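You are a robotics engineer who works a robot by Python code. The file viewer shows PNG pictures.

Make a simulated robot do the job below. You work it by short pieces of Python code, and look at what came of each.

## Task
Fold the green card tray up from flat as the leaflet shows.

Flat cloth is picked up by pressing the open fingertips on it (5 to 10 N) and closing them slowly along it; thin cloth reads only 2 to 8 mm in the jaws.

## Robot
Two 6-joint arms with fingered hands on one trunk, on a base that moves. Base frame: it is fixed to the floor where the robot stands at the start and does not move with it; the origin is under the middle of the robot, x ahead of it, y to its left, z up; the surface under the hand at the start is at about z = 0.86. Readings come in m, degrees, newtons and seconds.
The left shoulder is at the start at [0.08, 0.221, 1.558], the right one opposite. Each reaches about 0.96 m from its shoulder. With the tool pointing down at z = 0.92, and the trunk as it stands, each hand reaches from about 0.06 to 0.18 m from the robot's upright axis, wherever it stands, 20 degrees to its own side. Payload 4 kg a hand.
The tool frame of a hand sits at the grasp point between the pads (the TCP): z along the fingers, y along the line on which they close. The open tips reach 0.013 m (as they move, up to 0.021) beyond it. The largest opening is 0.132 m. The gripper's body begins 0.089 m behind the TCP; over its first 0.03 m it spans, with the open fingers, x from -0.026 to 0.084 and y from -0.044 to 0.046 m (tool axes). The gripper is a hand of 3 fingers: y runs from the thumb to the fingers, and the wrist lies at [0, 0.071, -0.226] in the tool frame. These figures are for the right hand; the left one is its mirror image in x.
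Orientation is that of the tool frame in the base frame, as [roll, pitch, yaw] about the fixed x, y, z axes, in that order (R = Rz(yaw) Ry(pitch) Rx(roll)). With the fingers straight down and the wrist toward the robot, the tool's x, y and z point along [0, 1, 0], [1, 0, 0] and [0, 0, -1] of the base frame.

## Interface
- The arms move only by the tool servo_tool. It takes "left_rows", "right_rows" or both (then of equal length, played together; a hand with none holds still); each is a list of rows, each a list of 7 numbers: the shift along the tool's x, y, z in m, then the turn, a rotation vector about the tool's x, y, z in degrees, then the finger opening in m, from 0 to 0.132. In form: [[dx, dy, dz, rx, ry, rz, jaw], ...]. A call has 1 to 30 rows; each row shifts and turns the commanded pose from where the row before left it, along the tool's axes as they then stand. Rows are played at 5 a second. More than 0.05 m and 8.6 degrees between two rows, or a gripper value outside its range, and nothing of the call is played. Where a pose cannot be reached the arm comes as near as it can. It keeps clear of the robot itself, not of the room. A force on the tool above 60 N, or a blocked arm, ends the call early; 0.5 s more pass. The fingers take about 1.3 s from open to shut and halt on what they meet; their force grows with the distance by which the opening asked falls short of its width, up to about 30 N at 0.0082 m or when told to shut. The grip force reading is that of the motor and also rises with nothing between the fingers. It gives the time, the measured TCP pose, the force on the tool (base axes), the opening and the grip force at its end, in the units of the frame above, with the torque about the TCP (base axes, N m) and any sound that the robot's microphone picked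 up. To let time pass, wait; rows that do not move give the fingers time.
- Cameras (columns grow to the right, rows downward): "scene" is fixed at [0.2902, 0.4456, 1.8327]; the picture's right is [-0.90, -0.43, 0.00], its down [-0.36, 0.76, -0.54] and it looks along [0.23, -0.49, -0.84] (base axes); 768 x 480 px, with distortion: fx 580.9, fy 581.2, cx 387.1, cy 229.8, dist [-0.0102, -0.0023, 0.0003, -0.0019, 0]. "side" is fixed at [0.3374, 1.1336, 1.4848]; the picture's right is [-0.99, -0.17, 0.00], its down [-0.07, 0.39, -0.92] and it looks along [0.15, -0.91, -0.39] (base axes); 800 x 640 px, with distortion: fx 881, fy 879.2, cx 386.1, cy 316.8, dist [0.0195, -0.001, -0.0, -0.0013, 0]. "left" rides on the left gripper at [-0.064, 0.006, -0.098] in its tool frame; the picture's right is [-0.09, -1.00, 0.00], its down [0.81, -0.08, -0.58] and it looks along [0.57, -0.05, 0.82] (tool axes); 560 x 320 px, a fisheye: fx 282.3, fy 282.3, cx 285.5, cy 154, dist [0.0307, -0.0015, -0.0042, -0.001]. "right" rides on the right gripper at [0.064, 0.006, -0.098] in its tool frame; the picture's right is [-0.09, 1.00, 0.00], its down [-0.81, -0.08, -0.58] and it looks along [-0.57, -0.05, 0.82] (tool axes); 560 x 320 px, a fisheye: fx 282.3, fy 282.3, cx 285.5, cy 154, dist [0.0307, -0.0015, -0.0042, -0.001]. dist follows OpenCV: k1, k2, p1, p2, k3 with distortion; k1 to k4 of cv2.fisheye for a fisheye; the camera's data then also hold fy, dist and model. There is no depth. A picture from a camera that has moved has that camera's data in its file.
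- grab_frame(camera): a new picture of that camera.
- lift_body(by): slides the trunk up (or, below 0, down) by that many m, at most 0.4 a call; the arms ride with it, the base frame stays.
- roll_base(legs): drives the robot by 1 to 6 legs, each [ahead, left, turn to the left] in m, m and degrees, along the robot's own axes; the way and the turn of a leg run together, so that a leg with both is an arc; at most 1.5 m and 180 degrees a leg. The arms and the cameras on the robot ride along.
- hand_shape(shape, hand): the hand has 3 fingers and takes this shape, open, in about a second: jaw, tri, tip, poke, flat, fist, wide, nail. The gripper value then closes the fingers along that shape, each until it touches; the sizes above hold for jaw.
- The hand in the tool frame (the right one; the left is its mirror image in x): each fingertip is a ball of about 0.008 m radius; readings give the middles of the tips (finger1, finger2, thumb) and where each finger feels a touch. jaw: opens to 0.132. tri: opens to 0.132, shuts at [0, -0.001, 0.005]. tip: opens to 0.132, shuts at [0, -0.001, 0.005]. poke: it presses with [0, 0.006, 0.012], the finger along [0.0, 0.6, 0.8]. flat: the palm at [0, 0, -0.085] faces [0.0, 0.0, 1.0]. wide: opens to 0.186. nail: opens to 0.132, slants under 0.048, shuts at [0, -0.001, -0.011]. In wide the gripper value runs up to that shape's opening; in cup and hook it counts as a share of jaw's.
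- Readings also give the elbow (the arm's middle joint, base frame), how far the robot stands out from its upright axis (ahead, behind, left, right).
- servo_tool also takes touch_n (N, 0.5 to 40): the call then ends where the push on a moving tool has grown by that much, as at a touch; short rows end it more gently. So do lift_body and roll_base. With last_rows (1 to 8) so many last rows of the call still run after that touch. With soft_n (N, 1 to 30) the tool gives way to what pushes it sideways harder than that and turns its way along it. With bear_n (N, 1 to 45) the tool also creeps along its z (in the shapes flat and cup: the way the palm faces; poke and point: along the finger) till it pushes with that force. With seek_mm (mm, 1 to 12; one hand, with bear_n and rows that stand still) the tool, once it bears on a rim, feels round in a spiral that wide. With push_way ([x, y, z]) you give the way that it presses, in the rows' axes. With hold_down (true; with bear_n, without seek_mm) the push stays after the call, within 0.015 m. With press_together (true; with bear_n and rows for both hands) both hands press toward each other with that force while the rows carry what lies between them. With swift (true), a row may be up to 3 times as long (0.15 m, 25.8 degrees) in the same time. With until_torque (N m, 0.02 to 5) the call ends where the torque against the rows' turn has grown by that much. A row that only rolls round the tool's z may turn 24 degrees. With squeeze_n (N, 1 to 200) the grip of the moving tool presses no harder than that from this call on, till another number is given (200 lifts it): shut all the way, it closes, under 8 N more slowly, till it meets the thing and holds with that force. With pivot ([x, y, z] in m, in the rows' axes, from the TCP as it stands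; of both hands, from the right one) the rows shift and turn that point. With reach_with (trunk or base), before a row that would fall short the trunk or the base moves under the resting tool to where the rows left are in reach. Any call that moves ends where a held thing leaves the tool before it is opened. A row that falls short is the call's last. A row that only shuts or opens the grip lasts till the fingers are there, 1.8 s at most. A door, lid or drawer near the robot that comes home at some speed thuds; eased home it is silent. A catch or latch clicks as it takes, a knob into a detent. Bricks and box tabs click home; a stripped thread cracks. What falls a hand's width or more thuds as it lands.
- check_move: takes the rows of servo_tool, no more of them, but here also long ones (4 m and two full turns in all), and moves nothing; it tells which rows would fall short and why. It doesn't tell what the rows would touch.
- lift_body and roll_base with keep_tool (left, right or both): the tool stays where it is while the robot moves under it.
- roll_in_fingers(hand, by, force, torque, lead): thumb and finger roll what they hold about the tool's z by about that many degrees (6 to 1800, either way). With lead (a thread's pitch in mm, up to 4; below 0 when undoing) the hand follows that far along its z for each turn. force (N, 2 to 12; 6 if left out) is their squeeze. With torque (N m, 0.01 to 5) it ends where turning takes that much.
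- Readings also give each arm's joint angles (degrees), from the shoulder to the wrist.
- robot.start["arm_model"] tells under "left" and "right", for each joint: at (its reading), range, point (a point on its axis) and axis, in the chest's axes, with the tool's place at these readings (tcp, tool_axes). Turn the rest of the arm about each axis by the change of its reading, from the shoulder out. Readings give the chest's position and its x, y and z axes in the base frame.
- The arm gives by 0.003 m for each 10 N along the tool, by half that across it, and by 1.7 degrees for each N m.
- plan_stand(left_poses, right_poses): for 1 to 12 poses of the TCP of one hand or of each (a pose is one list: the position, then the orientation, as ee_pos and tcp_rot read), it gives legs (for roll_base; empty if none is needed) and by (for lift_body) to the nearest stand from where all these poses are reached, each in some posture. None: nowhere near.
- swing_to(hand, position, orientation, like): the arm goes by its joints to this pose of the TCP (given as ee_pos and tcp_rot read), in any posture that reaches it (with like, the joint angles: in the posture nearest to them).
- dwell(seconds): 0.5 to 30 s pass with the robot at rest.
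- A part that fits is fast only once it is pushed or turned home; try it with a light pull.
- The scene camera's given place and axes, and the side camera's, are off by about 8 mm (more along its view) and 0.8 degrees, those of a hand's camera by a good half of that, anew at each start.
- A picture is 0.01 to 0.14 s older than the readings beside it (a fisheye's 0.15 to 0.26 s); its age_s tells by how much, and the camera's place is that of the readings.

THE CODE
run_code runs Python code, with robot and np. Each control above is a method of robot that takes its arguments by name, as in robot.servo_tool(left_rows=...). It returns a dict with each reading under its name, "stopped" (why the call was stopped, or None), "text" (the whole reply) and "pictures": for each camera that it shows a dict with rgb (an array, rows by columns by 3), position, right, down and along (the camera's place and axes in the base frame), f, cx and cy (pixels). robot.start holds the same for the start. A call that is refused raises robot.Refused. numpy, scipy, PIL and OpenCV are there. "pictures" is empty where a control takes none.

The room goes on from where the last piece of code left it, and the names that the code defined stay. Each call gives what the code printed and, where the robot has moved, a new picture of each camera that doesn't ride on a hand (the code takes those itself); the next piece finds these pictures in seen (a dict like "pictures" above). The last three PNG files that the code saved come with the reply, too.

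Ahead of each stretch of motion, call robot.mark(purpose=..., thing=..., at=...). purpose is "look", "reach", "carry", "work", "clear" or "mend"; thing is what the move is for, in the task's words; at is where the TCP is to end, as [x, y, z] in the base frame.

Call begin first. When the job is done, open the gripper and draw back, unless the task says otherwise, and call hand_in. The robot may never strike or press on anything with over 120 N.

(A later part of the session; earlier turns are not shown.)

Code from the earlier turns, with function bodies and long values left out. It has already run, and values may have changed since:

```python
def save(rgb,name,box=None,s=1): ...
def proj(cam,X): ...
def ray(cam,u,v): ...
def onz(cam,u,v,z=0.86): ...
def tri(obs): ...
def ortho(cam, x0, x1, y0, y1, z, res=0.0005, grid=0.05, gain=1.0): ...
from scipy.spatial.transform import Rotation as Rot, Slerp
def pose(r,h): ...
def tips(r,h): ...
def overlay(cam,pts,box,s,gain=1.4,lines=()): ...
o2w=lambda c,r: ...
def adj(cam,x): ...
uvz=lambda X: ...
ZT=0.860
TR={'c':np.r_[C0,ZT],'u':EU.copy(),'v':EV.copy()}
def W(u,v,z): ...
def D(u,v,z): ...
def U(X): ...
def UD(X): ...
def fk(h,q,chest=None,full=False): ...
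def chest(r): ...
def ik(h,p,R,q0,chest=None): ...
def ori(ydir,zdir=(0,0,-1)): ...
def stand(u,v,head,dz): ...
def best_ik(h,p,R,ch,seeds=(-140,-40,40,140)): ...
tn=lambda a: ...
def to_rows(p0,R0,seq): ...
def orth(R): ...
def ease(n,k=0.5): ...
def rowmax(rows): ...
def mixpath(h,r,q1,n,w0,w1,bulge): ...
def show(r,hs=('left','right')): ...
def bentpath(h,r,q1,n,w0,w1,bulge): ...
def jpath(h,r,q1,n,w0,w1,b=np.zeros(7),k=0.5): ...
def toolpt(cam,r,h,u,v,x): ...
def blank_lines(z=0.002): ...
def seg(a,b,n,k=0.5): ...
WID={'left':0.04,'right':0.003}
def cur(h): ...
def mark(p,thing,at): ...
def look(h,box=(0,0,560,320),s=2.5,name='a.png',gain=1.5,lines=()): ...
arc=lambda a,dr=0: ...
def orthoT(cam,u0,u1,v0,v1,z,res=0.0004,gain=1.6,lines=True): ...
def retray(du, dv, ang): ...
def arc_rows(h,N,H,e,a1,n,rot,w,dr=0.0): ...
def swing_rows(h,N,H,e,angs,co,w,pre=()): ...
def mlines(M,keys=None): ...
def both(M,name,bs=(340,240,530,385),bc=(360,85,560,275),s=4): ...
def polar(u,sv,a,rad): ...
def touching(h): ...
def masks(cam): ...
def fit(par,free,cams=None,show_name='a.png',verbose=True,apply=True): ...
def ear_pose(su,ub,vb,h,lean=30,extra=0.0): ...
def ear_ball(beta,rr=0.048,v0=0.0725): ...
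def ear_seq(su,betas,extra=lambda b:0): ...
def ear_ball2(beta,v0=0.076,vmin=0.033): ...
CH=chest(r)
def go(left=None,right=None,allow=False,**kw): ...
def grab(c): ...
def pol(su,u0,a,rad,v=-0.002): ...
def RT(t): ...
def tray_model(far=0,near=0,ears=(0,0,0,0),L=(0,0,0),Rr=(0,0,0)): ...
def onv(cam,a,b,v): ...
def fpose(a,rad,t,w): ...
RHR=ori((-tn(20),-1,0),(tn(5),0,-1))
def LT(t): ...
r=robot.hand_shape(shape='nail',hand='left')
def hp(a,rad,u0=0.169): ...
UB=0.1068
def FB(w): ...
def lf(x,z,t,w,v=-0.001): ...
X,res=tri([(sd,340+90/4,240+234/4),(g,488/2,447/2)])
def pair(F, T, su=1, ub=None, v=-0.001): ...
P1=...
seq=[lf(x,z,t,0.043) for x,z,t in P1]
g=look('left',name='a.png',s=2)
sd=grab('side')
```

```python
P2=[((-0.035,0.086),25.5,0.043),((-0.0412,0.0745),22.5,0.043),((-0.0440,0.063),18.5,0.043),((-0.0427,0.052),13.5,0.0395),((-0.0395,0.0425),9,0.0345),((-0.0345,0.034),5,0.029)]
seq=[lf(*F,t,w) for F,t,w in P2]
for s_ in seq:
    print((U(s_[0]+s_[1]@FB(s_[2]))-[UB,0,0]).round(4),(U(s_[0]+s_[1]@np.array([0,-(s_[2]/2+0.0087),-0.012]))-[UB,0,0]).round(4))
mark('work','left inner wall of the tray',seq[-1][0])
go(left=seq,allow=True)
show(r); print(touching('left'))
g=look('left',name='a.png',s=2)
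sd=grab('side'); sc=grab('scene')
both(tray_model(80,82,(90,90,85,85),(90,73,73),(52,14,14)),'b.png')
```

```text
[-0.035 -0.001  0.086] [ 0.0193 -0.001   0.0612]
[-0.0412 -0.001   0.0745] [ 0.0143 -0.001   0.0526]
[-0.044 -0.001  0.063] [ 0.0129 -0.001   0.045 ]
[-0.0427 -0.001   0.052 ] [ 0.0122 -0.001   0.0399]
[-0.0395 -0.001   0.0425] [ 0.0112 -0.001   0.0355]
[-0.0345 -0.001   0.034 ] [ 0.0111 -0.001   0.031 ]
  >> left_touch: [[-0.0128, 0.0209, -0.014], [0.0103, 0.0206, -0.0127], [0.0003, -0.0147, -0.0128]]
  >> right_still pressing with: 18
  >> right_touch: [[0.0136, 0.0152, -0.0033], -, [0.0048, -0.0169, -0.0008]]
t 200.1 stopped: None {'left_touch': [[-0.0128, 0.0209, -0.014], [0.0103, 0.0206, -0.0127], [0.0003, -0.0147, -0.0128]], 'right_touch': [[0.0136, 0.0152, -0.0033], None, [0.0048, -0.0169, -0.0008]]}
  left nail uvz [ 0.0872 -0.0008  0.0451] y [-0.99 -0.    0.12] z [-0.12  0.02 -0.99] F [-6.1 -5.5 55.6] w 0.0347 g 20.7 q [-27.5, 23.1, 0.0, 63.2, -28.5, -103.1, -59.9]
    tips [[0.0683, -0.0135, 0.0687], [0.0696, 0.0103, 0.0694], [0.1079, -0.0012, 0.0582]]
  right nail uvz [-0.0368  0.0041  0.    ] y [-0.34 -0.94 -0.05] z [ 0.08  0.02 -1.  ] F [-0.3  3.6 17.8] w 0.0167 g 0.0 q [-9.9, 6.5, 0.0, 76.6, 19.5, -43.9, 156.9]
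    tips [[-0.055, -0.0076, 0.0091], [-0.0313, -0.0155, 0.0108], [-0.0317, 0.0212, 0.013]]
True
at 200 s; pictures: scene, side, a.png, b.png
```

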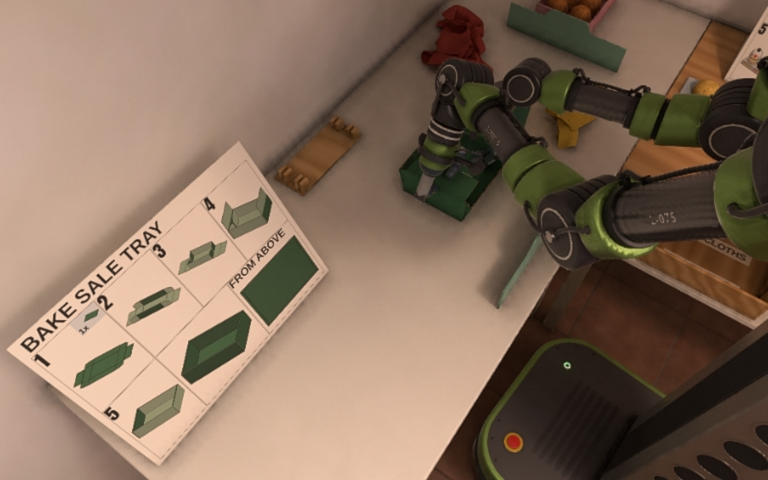

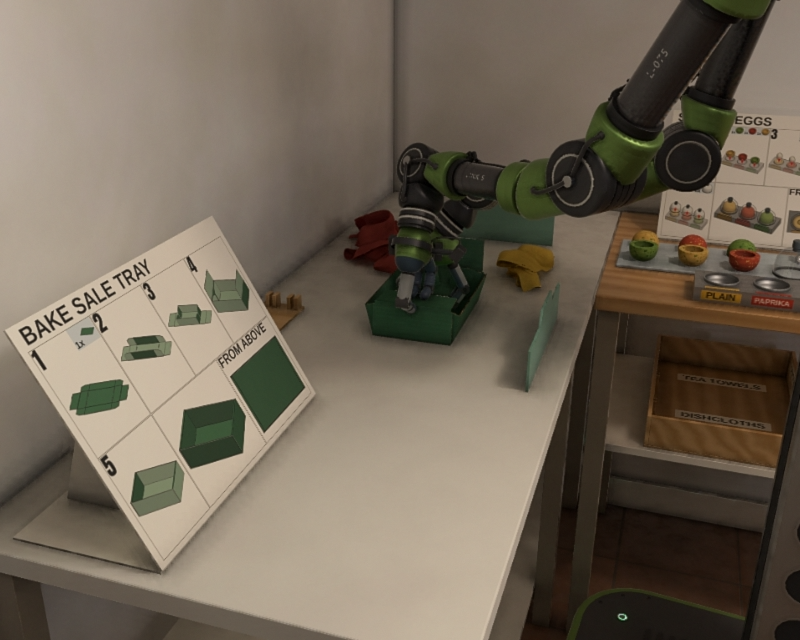

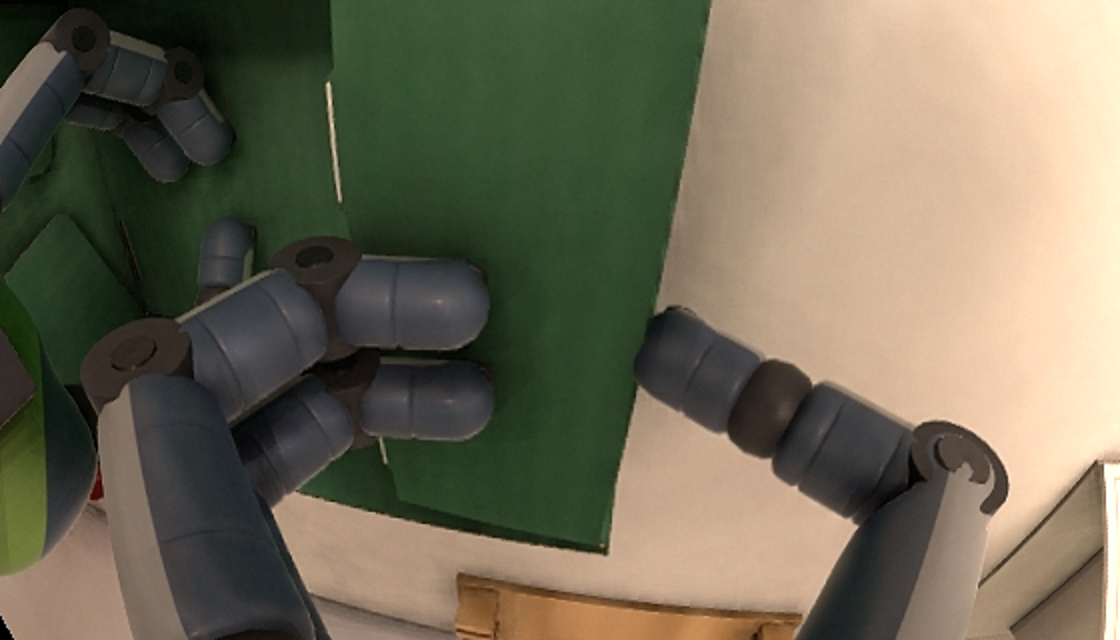

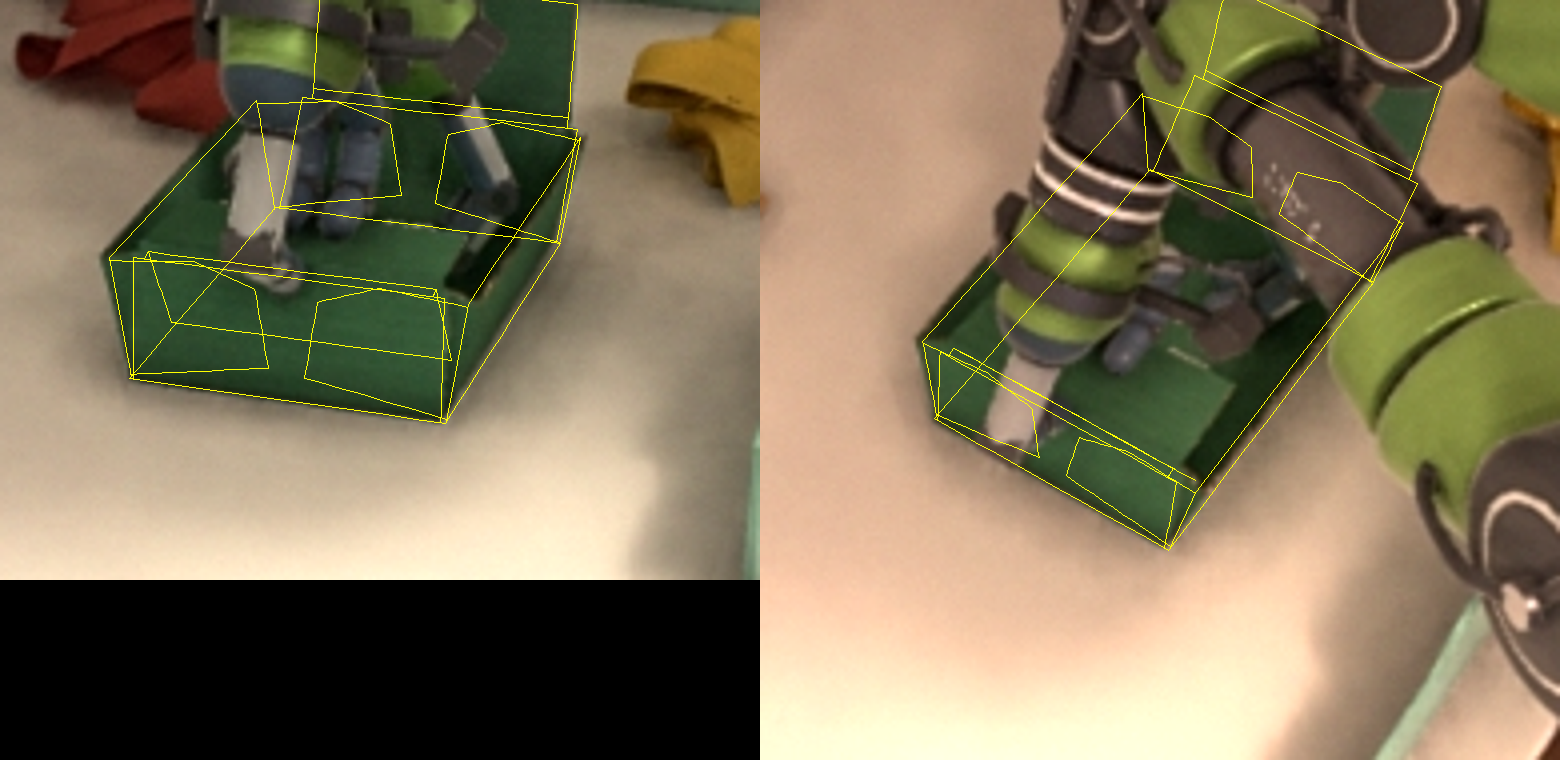

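```python
gr=look('right',name='a.png',s=2.5,gain=2.2)
a=overlay(sd,[],(355,270,490,360),7,2.0,[]); save(a,'b.png')
a=overlay(sc,[],(385,130,510,235),7,2.0,[]); save(a,'c.png')
print(r['text'])
```

```text
time_s: 200.1
left_ee_pos: [0.514, -0.2298, 0.9051]
left_tcp_rot: [172.9, -1.1, -9.5]
left_contact_force: [-6.4, -5.1, 55.6]
left_moment: [-0.9, 0.14, 0.11]
left_width: 0.0347
left_finger_force: 20.7
left_shape: nail
left_fingertips: [[-0.0122, 0.0217, -0.0213], [0.0116, 0.0204, -0.0217], [-0.0002, -0.0189, -0.0156]]
left_touch: [[-0.0128, 0.0209, -0.014], [0.0103, 0.0206, -0.0127], [0.0003, -0.0147, -0.0128]]
left_joint angles: [-27.5, 23.1, 0.0, 63.2, -28.5, -103.1, -59.9]
left_elbow: [0.2558, -0.0467, 1.1969]
right_ee_pos: [0.4986, -0.3529, 0.86]
right_tcp_rot: [-177.3, 4.1, -79.0]
right_contact_force: [3.5, -0.9, 17.8]
right_still pressing with: 18
right_moment: [-0.15, -0.09, -0.01]
right_width: 0.0167
right_finger_force: 0.0
right_shape: nail
right_fingertips: [[0.0124, 0.0168, -0.0108], [-0.0127, 0.016, -0.0107], [0.0003, -0.0184, -0.0122]]
right_touch: [[0.0136, 0.0152, -0.0033], -, [0.0048, -0.0169, -0.0008]]
right_joint angles: [-9.9, 6.5, 0.0, 76.6, 19.5, -43.9, 156.9]
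right_elbow: [0.091, -0.3579, 1.1571]
left joints allow a turn about the tool's z of: [110.0, -240.0]
trunk travel left (down, up): [-0.779, 0.061]
robot x, y, heading: [-0.0119, -0.1243, -14.1]
stands out: [0.623, 0.29, 0.316, 0.305]
chest position: [-0.0189, -0.1182, 1.5272]
chest axes: [[0.9696, -0.2448, 0.0044], [0.2448, 0.9696, 0.0008], [-0.0044, 0.0003, 1.0]]
at 200 s; pictures: a.png, b.png, c.png
```

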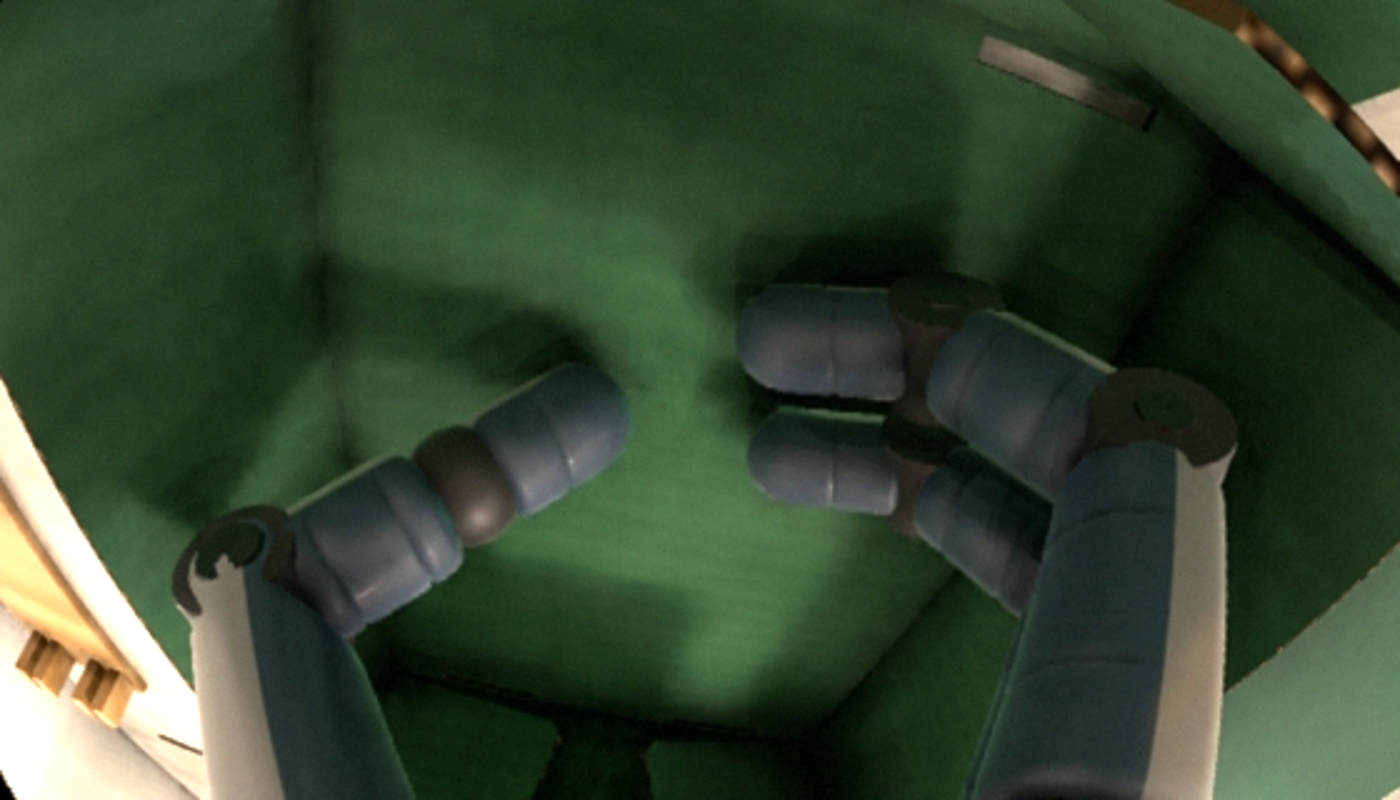

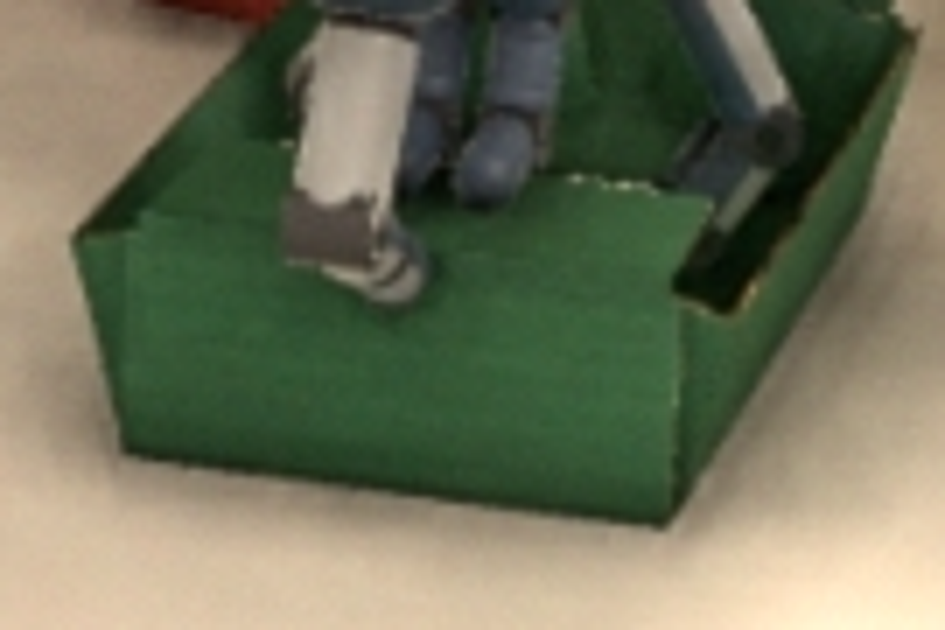

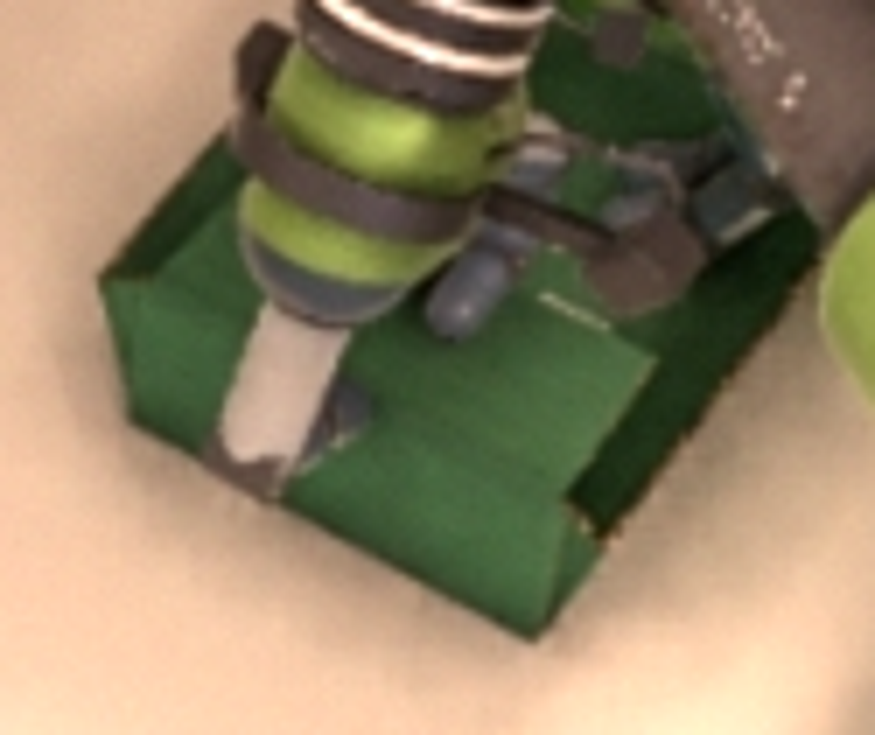

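```python
outs=[]
for ea in (90,100):
    M=tray_model(76,80,(ea,ea,85,85),(95,45,45),(52,14,14))
    outs.append(overlay(gr,[],(120,240,380,320),5,3.0,mlines(M,('floor','farL','nearL'))))
outs.append(overlay(gr,[],(120,240,380,320),5,3.5,[]))
save(np.vstack(outs),'a.png')
both(tray_model(76,80,(95,95,85,85),(95,45,45),(52,14,14)),'b.png',bs=(355,270,490,360),bc=(385,130,510,235),s=6)
```

```text
at 200 s; pictures: a.png, b.png
```

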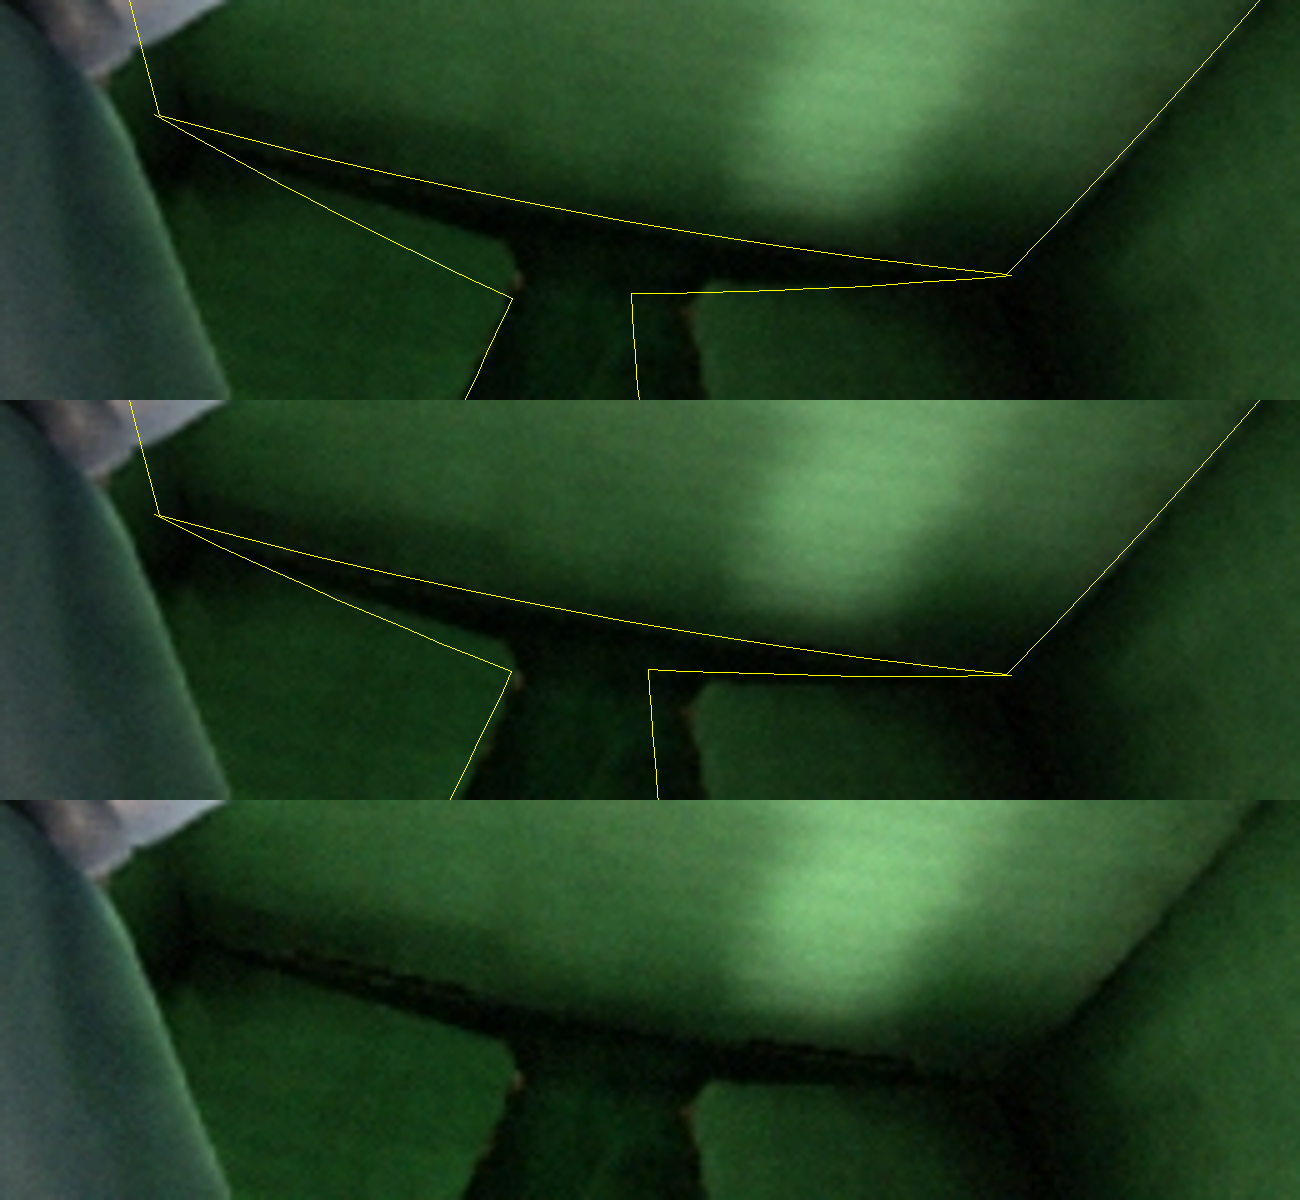

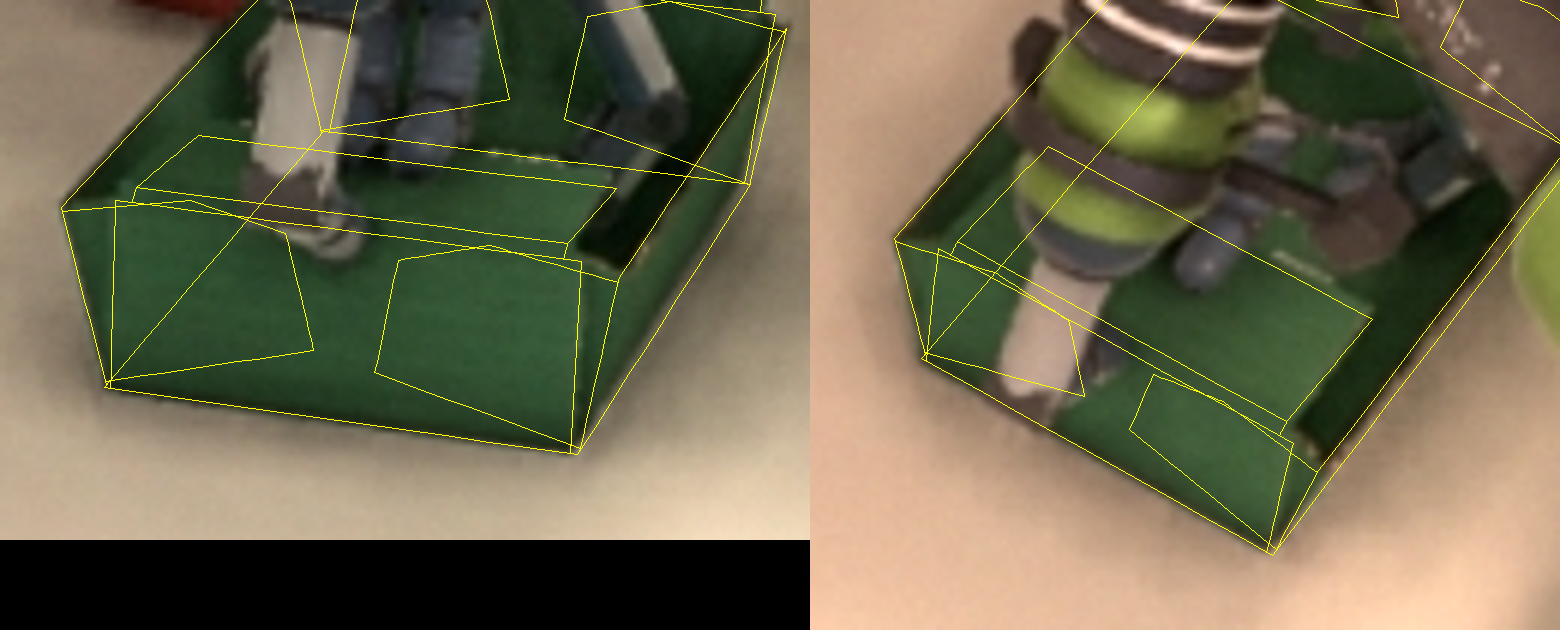

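```python
print('inner far corner',onv(g,400/2,497/2,0.063))
X,res=tri([(sd,355+710/7,270+200/7),(sc,385+655/7,130+357/7)]); print('inner near corner',U(X),res)
X,res=tri([(sd,355+680/7,270+300/7),(sc,385+562/7,130+497/7)]); print('outer near top',U(X),res)
am=robot.start['arm_model']['right']
print(type(am), am.keys() if isinstance(am,dict) else '')
try: print([(j['range']) for j in am['joints']])
except Exception as ex: print(am)
def RW(yaw,lean,tv=0):
    y=np.array([-np.sin(np.radians(yaw)),-np.cos(np.radians(yaw)),0]); 
    R=ori(tuple(y),(0,0,-1))
    return Rot.from_rotvec(TR['u']*np.radians(tv)).as_matrix()@Rot.from_rotvec(TR['v']*np.radians(lean)).as_matrix()@R
print(UD(RW(20,5)[:,2]),UD(RHR[:,2]),UD(RW(20,5)[:,1]),UD(RHR[:,1]))
for yaw in (0,5,10,15,20):
    for lean in (-15,-5,5,15):
        q,e_=best_ik('right',W(-0.03,0,0.045),RW(yaw,lean),CH,seeds=(150,))
        print(yaw,lean,np.round(q),e_)
```

```text
inner far corner [0.0486 0.063  0.0648]
inner near corner [ 0.0406 -0.0619  0.0596] [array([0.4, 0.1]), array([-0.3, -0.1])]
outer near top [ 0.0934 -0.0664  0.0554] [array([-0.8, -0.1]), array([0.6, 0.3])]
<class 'dict'> dict_keys(['at', 'range', 'point', 'axis', 'slides', 'tcp', 'tool_axes'])
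{'at': [63.26, 10.88, 0.0, 80.65, -37.05, -108.01, -69.83], 'range': [[-107.0, 107.0], [-66.0, 124.0], [0.0, 0.0], [2.0, 147.0], [-164.0, 164.0], [-115.0, 115.0], [-172.0, 172.0]], 'point': [[0.076, -0.2193, 0.1041], [0.0762, -0.2194, 0.0005], [0.0861, -0.2385, -0.1099], [0.1257, -0.3162, -0.3604], [0.1755, -0.4149, -0.3951], [0.2801, -0.6225, -0.3885], [0.2353, -0.6225, -0.4423]], 'axis': [[0.0024, -0.0009, -1.0], [-0.893, -0.45, -0.0017], [0.0, 0.0, 0.0], [-0.893, -0.45, -0.0017], [0.4497, -0.8927, 0.0287], [-0.7214, -0.3441, 0.6009], [-0.6398, -0.0006, -0.7685]], 'slides': [False, False, False, False, False, False, False], 'tcp': [0.2103, -0.6227, -0.6143], 'tool_axes': [[0.0001, 1.0, -0.0009], [1.0, -0.0001, 0.0038], [0.0038, -0.0009, -1.0]]}
[ 0.0872  0.     -0.9962] [ 0.0872 -0.001  -0.9962] [-0.3407 -0.9397 -0.0298] [-0.3501 -0.9362 -0.0297]
0 -15 [-16.   6.   0.  85.  -2. -52. 172.] 0.342
0 -5 [-13.   6.   0.  85.   7. -50. 172.] 0.274
0 5 [ -9.   5.   0.  85.  15. -49. 172.] 0.202
0 15 [ -5.   5.   0.  84.  23. -49. 172.] 0.127
5 -15 [-17.   7.   0.  84.  -4. -53. 172.] 0.264
5 -5 [-14.   6.   0.  85.   5. -51. 172.] 0.196
5 5 [-10.   5.   0.  85.  13. -50. 172.] 0.125
5 15 [ -6.   5.   0.  84.  21. -49. 172.] 0.05
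10 -15 [-18.   8.   0.  83.  -6. -54. 172.] 0.185
10 -5 [-15.   6.   0.  85.   3. -52. 172.] 0.118
10 5 [-11.   6.   0.  85.  11. -51. 172.] 0.047
10 15 [ -7.   5.   0.  84.  22. -50. 169.] 0.0
15 -15 [-19.   8.   0.  83.  -7. -54. 172.] 0.105
15 -5 [-16.   7.   0.  84.   1. -53. 172.] 0.039
15 5 [-11.   6.   0.  85.  12. -51. 169.] 0.0
15 15 [ -6.   6.   0.  83.  27. -51. 162.] 0.0
20 -15 [-20.   8.   0.  82.  -9. -55. 172.] 0.026
20 -5 [-16.   7.   0.  84.   3. -53. 168.] 0.0
20 5 [-10.   6.   0.  84.  17. -52. 162.] 0.0
20 15 [ -5.   6.   0.  83.  31. -52. 154.] 0.0
at 200 s; pictures: none, as the robot has not moved
```

```python
def go2(starts,left=None,right=None,allow=False,**kw):
    # like go, but rows start from given commanded poses
    global r,CH
    a={}
    for h,s in(('left',left),('right',right)):
        if s is not None: a[h+'_rows']=to_rows(*(starts[h][:2] if h in starts else pose(r,h)),s)
    c=robot.check_move(**a)['text']
    if 'every row is in reach' not in c: print(c); raise RuntimeError('short')
    r=robot.servo_tool(**a,**kw); CH=chest(r)
    for h,s in(('left',left),('right',right)):
        if s is not None: WID[h]=s[-1][2]
    for l in r['text'].split('\n'):
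        if any(k in l for k in('touch','sound','heard','click','stop','pressing','snap','crack')): print('  >>',l)
    if r['stopped'] and not allow: show(r); raise RuntimeError('stopped')
    return r
last=lf(-0.0345,0.034,5,0.029)
B=[(-0.036,0.044,7,0.033),(-0.037,0.057,11,0.033),(-0.036,0.068,16,0.033),(-0.031,0.074,21,0.033),(-0.026,0.077,24,0.033),(-0.024,0.078,25,0.033)]
seq=[lf(*b) for b in B]
print(robot.check_move(left_rows=to_rows(*last[:2],seq))['text'])
print(seq[-1][0]+seq[-1][1]@FB(0.033))
```

```text
every row is in reach
left fingertips at the last pose, as now bent (base frame): [[0.501, -0.225, 0.946], [0.525, -0.228, 0.945], [0.518, -0.193, 0.924]]
[ 0.5131 -0.2341  0.938 ]
at 200 s; pictures: scene, side
```

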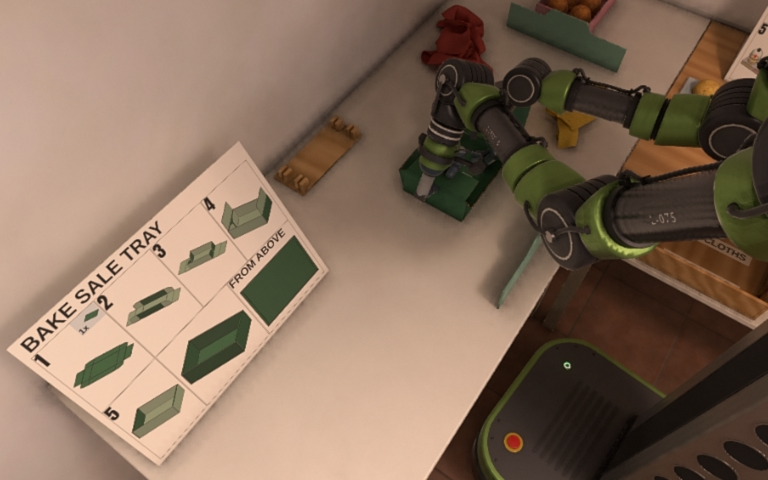

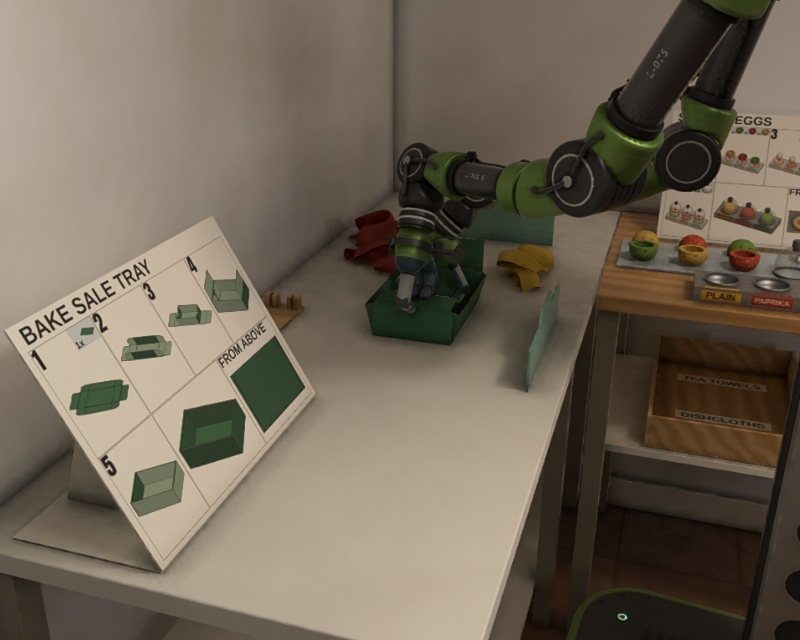

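```python
mark('mend','left inner wall of the tray',seq[-1][0])
go2({'left':last},left=seq,allow=True)
show(r)
g=look('left',name='a.png',s=2)
gr=grab('right')
sd=grab('side'); sc=grab('scene')
both(tray_model(76,80,(88,88,85,85),(87,41,41),(52,14,14)),'b.png',bs=(355,270,490,360),bc=(385,130,510,235),s=6)
M=tray_model(76,80,(88,88,85,85),(87,41,41),(52,14,14))
save(overlay(gr,[],(120,240,380,320),5,3.0,mlines(M,('floor','farL','nearL'))),'c.png')
```

```text
>> left_touch: [[-0.0136, 0.0199, -0.0028], [0.0096, 0.0198, -0.0025], -]
  >> right_still pressing with: 18
  >> right_touch: [[0.0149, 0.0136, -0.0028], -, [0.0052, -0.0152, -0.0002]]
  >> stopped in row 5 (left hand): the held thing left the tool; the commanded pose is now the measured one
t 201.4 stopped: stopped in row 5 (left hand): the held thing left the tool; the commanded pose is now the measured one {'left_touch': [[-0.0136, 0.0199, -0.0028], [0.0096, 0.0198, -0.0025], None], 'right_touch': [[0.0149, 0.0136, -0.0028], None, [0.0052, -0.0152, -0.0002]]}
  left nail uvz [0.0901 0.0012 0.0552] y [-0.97 -0.    0.24] z [-0.24  0.01 -0.97] F [ 3.  -1.5  7.7] w 0.0322 g 0.1 q [-24.7, 19.7, 0.0, 70.9, -23.5, -102.7, -63.2]
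    tips [[0.0698, -0.0109, 0.0713], [0.0693, 0.013, 0.0707], [0.1174, 0.0008, 0.0616]]
  right nail uvz [-0.0357  0.0059  0.0015] y [-0.35 -0.94 -0.04] z [ 0.08  0.01 -1.  ] F [ 0.7 -0.4 19.4] w 0.0152 g 0.1 q [-10.0, 6.4, 0.0, 77.4, 18.9, -44.8, 157.6]
    tips [[-0.0538, -0.0072, 0.0112], [-0.0303, -0.0136, 0.0125], [-0.0311, 0.0219, 0.0132]]
at 201 s; pictures: scene, side, a.png, b.png, c.png
```

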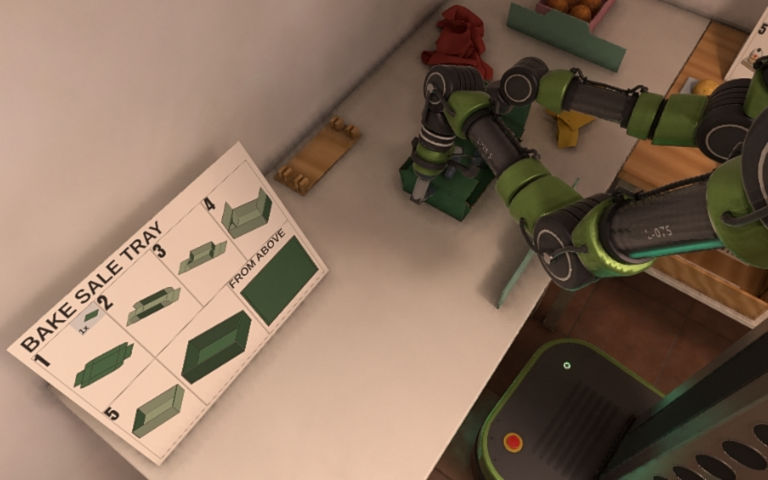

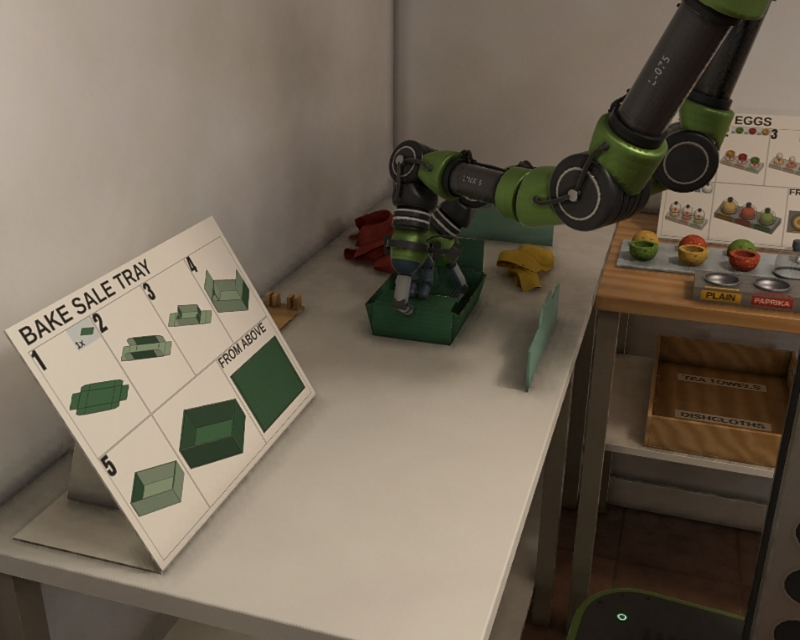

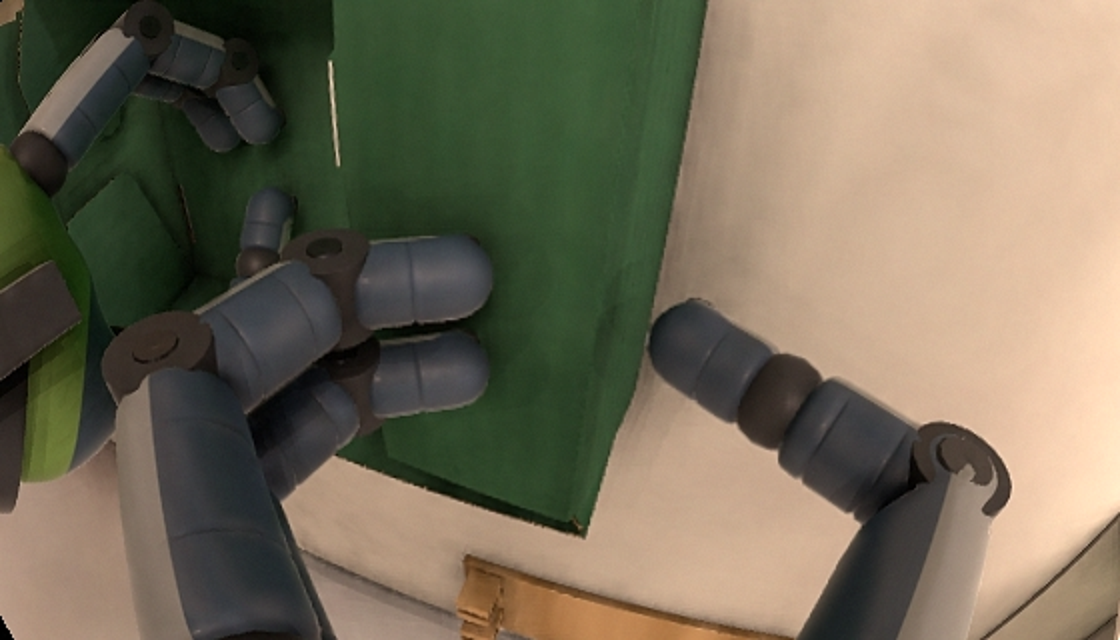

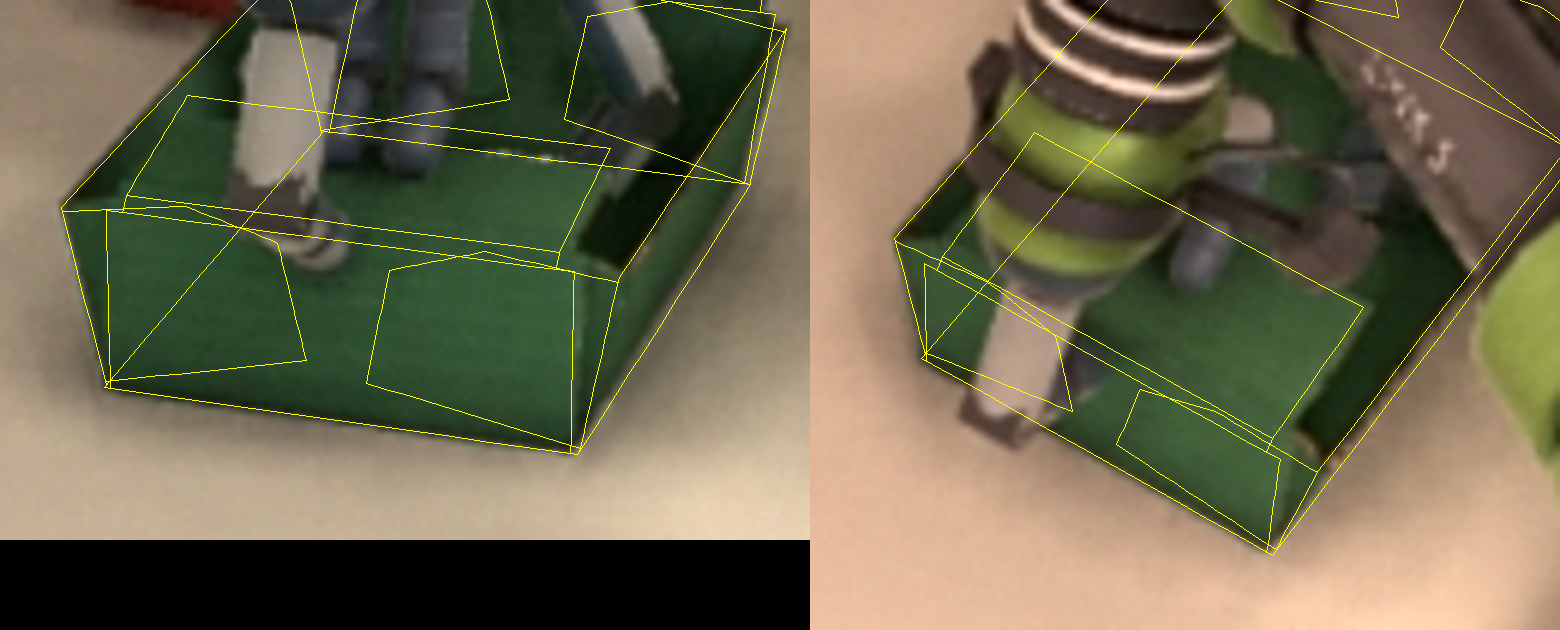

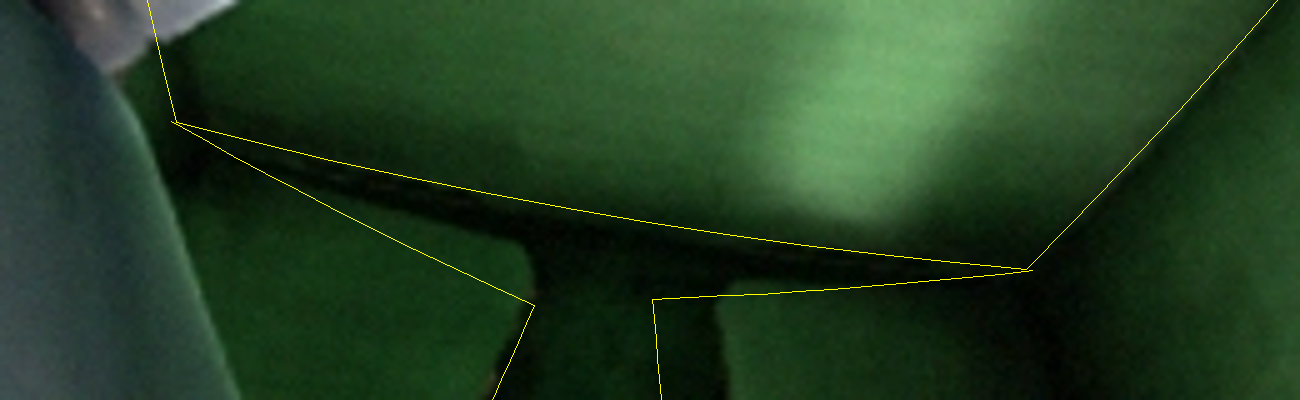

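```python
B=[(-0.0355,0.0735,17,0.033),(-0.032,0.076,20,0.033),(-0.028,0.078,23,0.033),(-0.0245,0.079,25,0.033)]
seq=[lf(*b) for b in B]
mark('mend','left inner wall of the tray',seq[-1][0])
go(left=seq,allow=True)
show(r)
g=look('left',name='a.png',s=2)
gr=grab('right')
sd=grab('side'); sc=grab('scene')
M=tray_model(76,80,(88,88,85,85),(87,41,41),(52,14,14))
both(M,'b.png',bs=(355,270,490,360),bc=(385,130,510,235),s=6)
save(overlay(gr,[],(120,240,380,320),5,3.0,mlines(M,('floor','farL','nearL'))),'c.png')
```

```text
>> left_touch: [[-0.011, 0.0201, -0.0031], [0.0118, 0.0214, -0.0016], -]
  >> right_still pressing with: 18
  >> right_touch: [[0.0153, 0.014, -0.0031], -, [0.0046, -0.0163, -0.0017]]
t 202.8 stopped: None {'left_touch': [[-0.011, 0.0201, -0.0031], [0.0118, 0.0214, -0.0016], None], 'right_touch': [[0.0153, 0.014, -0.0031], None, [0.0046, -0.0163, -0.0017]]}
  left nail uvz [ 0.1006 -0.0014  0.057 ] y [-0.91 -0.    0.42] z [-0.42 -0.   -0.91] F [-0.1 -0.3  1.9] w 0.0333 g 0.0 q [-19.1, 15.2, 0.0, 77.3, -14.1, -98.5, -67.5]
    tips [[0.0822, -0.0137, 0.0778], [0.0822, 0.0106, 0.0773], [0.1286, -0.0016, 0.0581]]
  right nail uvz [-0.037   0.005  -0.0004] y [-0.35 -0.94 -0.03] z [ 0.08  0.   -1.  ] F [-0.6 -0.4 16.5] w 0.016 g 0.0 q [-9.9, 6.1, 0.0, 77.7, 18.8, -45.0, 157.7]
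    tips [[-0.0551, -0.0063, 0.0097], [-0.0315, -0.0144, 0.0107], [-0.0326, 0.021, 0.0123]]
at 203 s; pictures: scene, side, a.png, b.png, c.png
```

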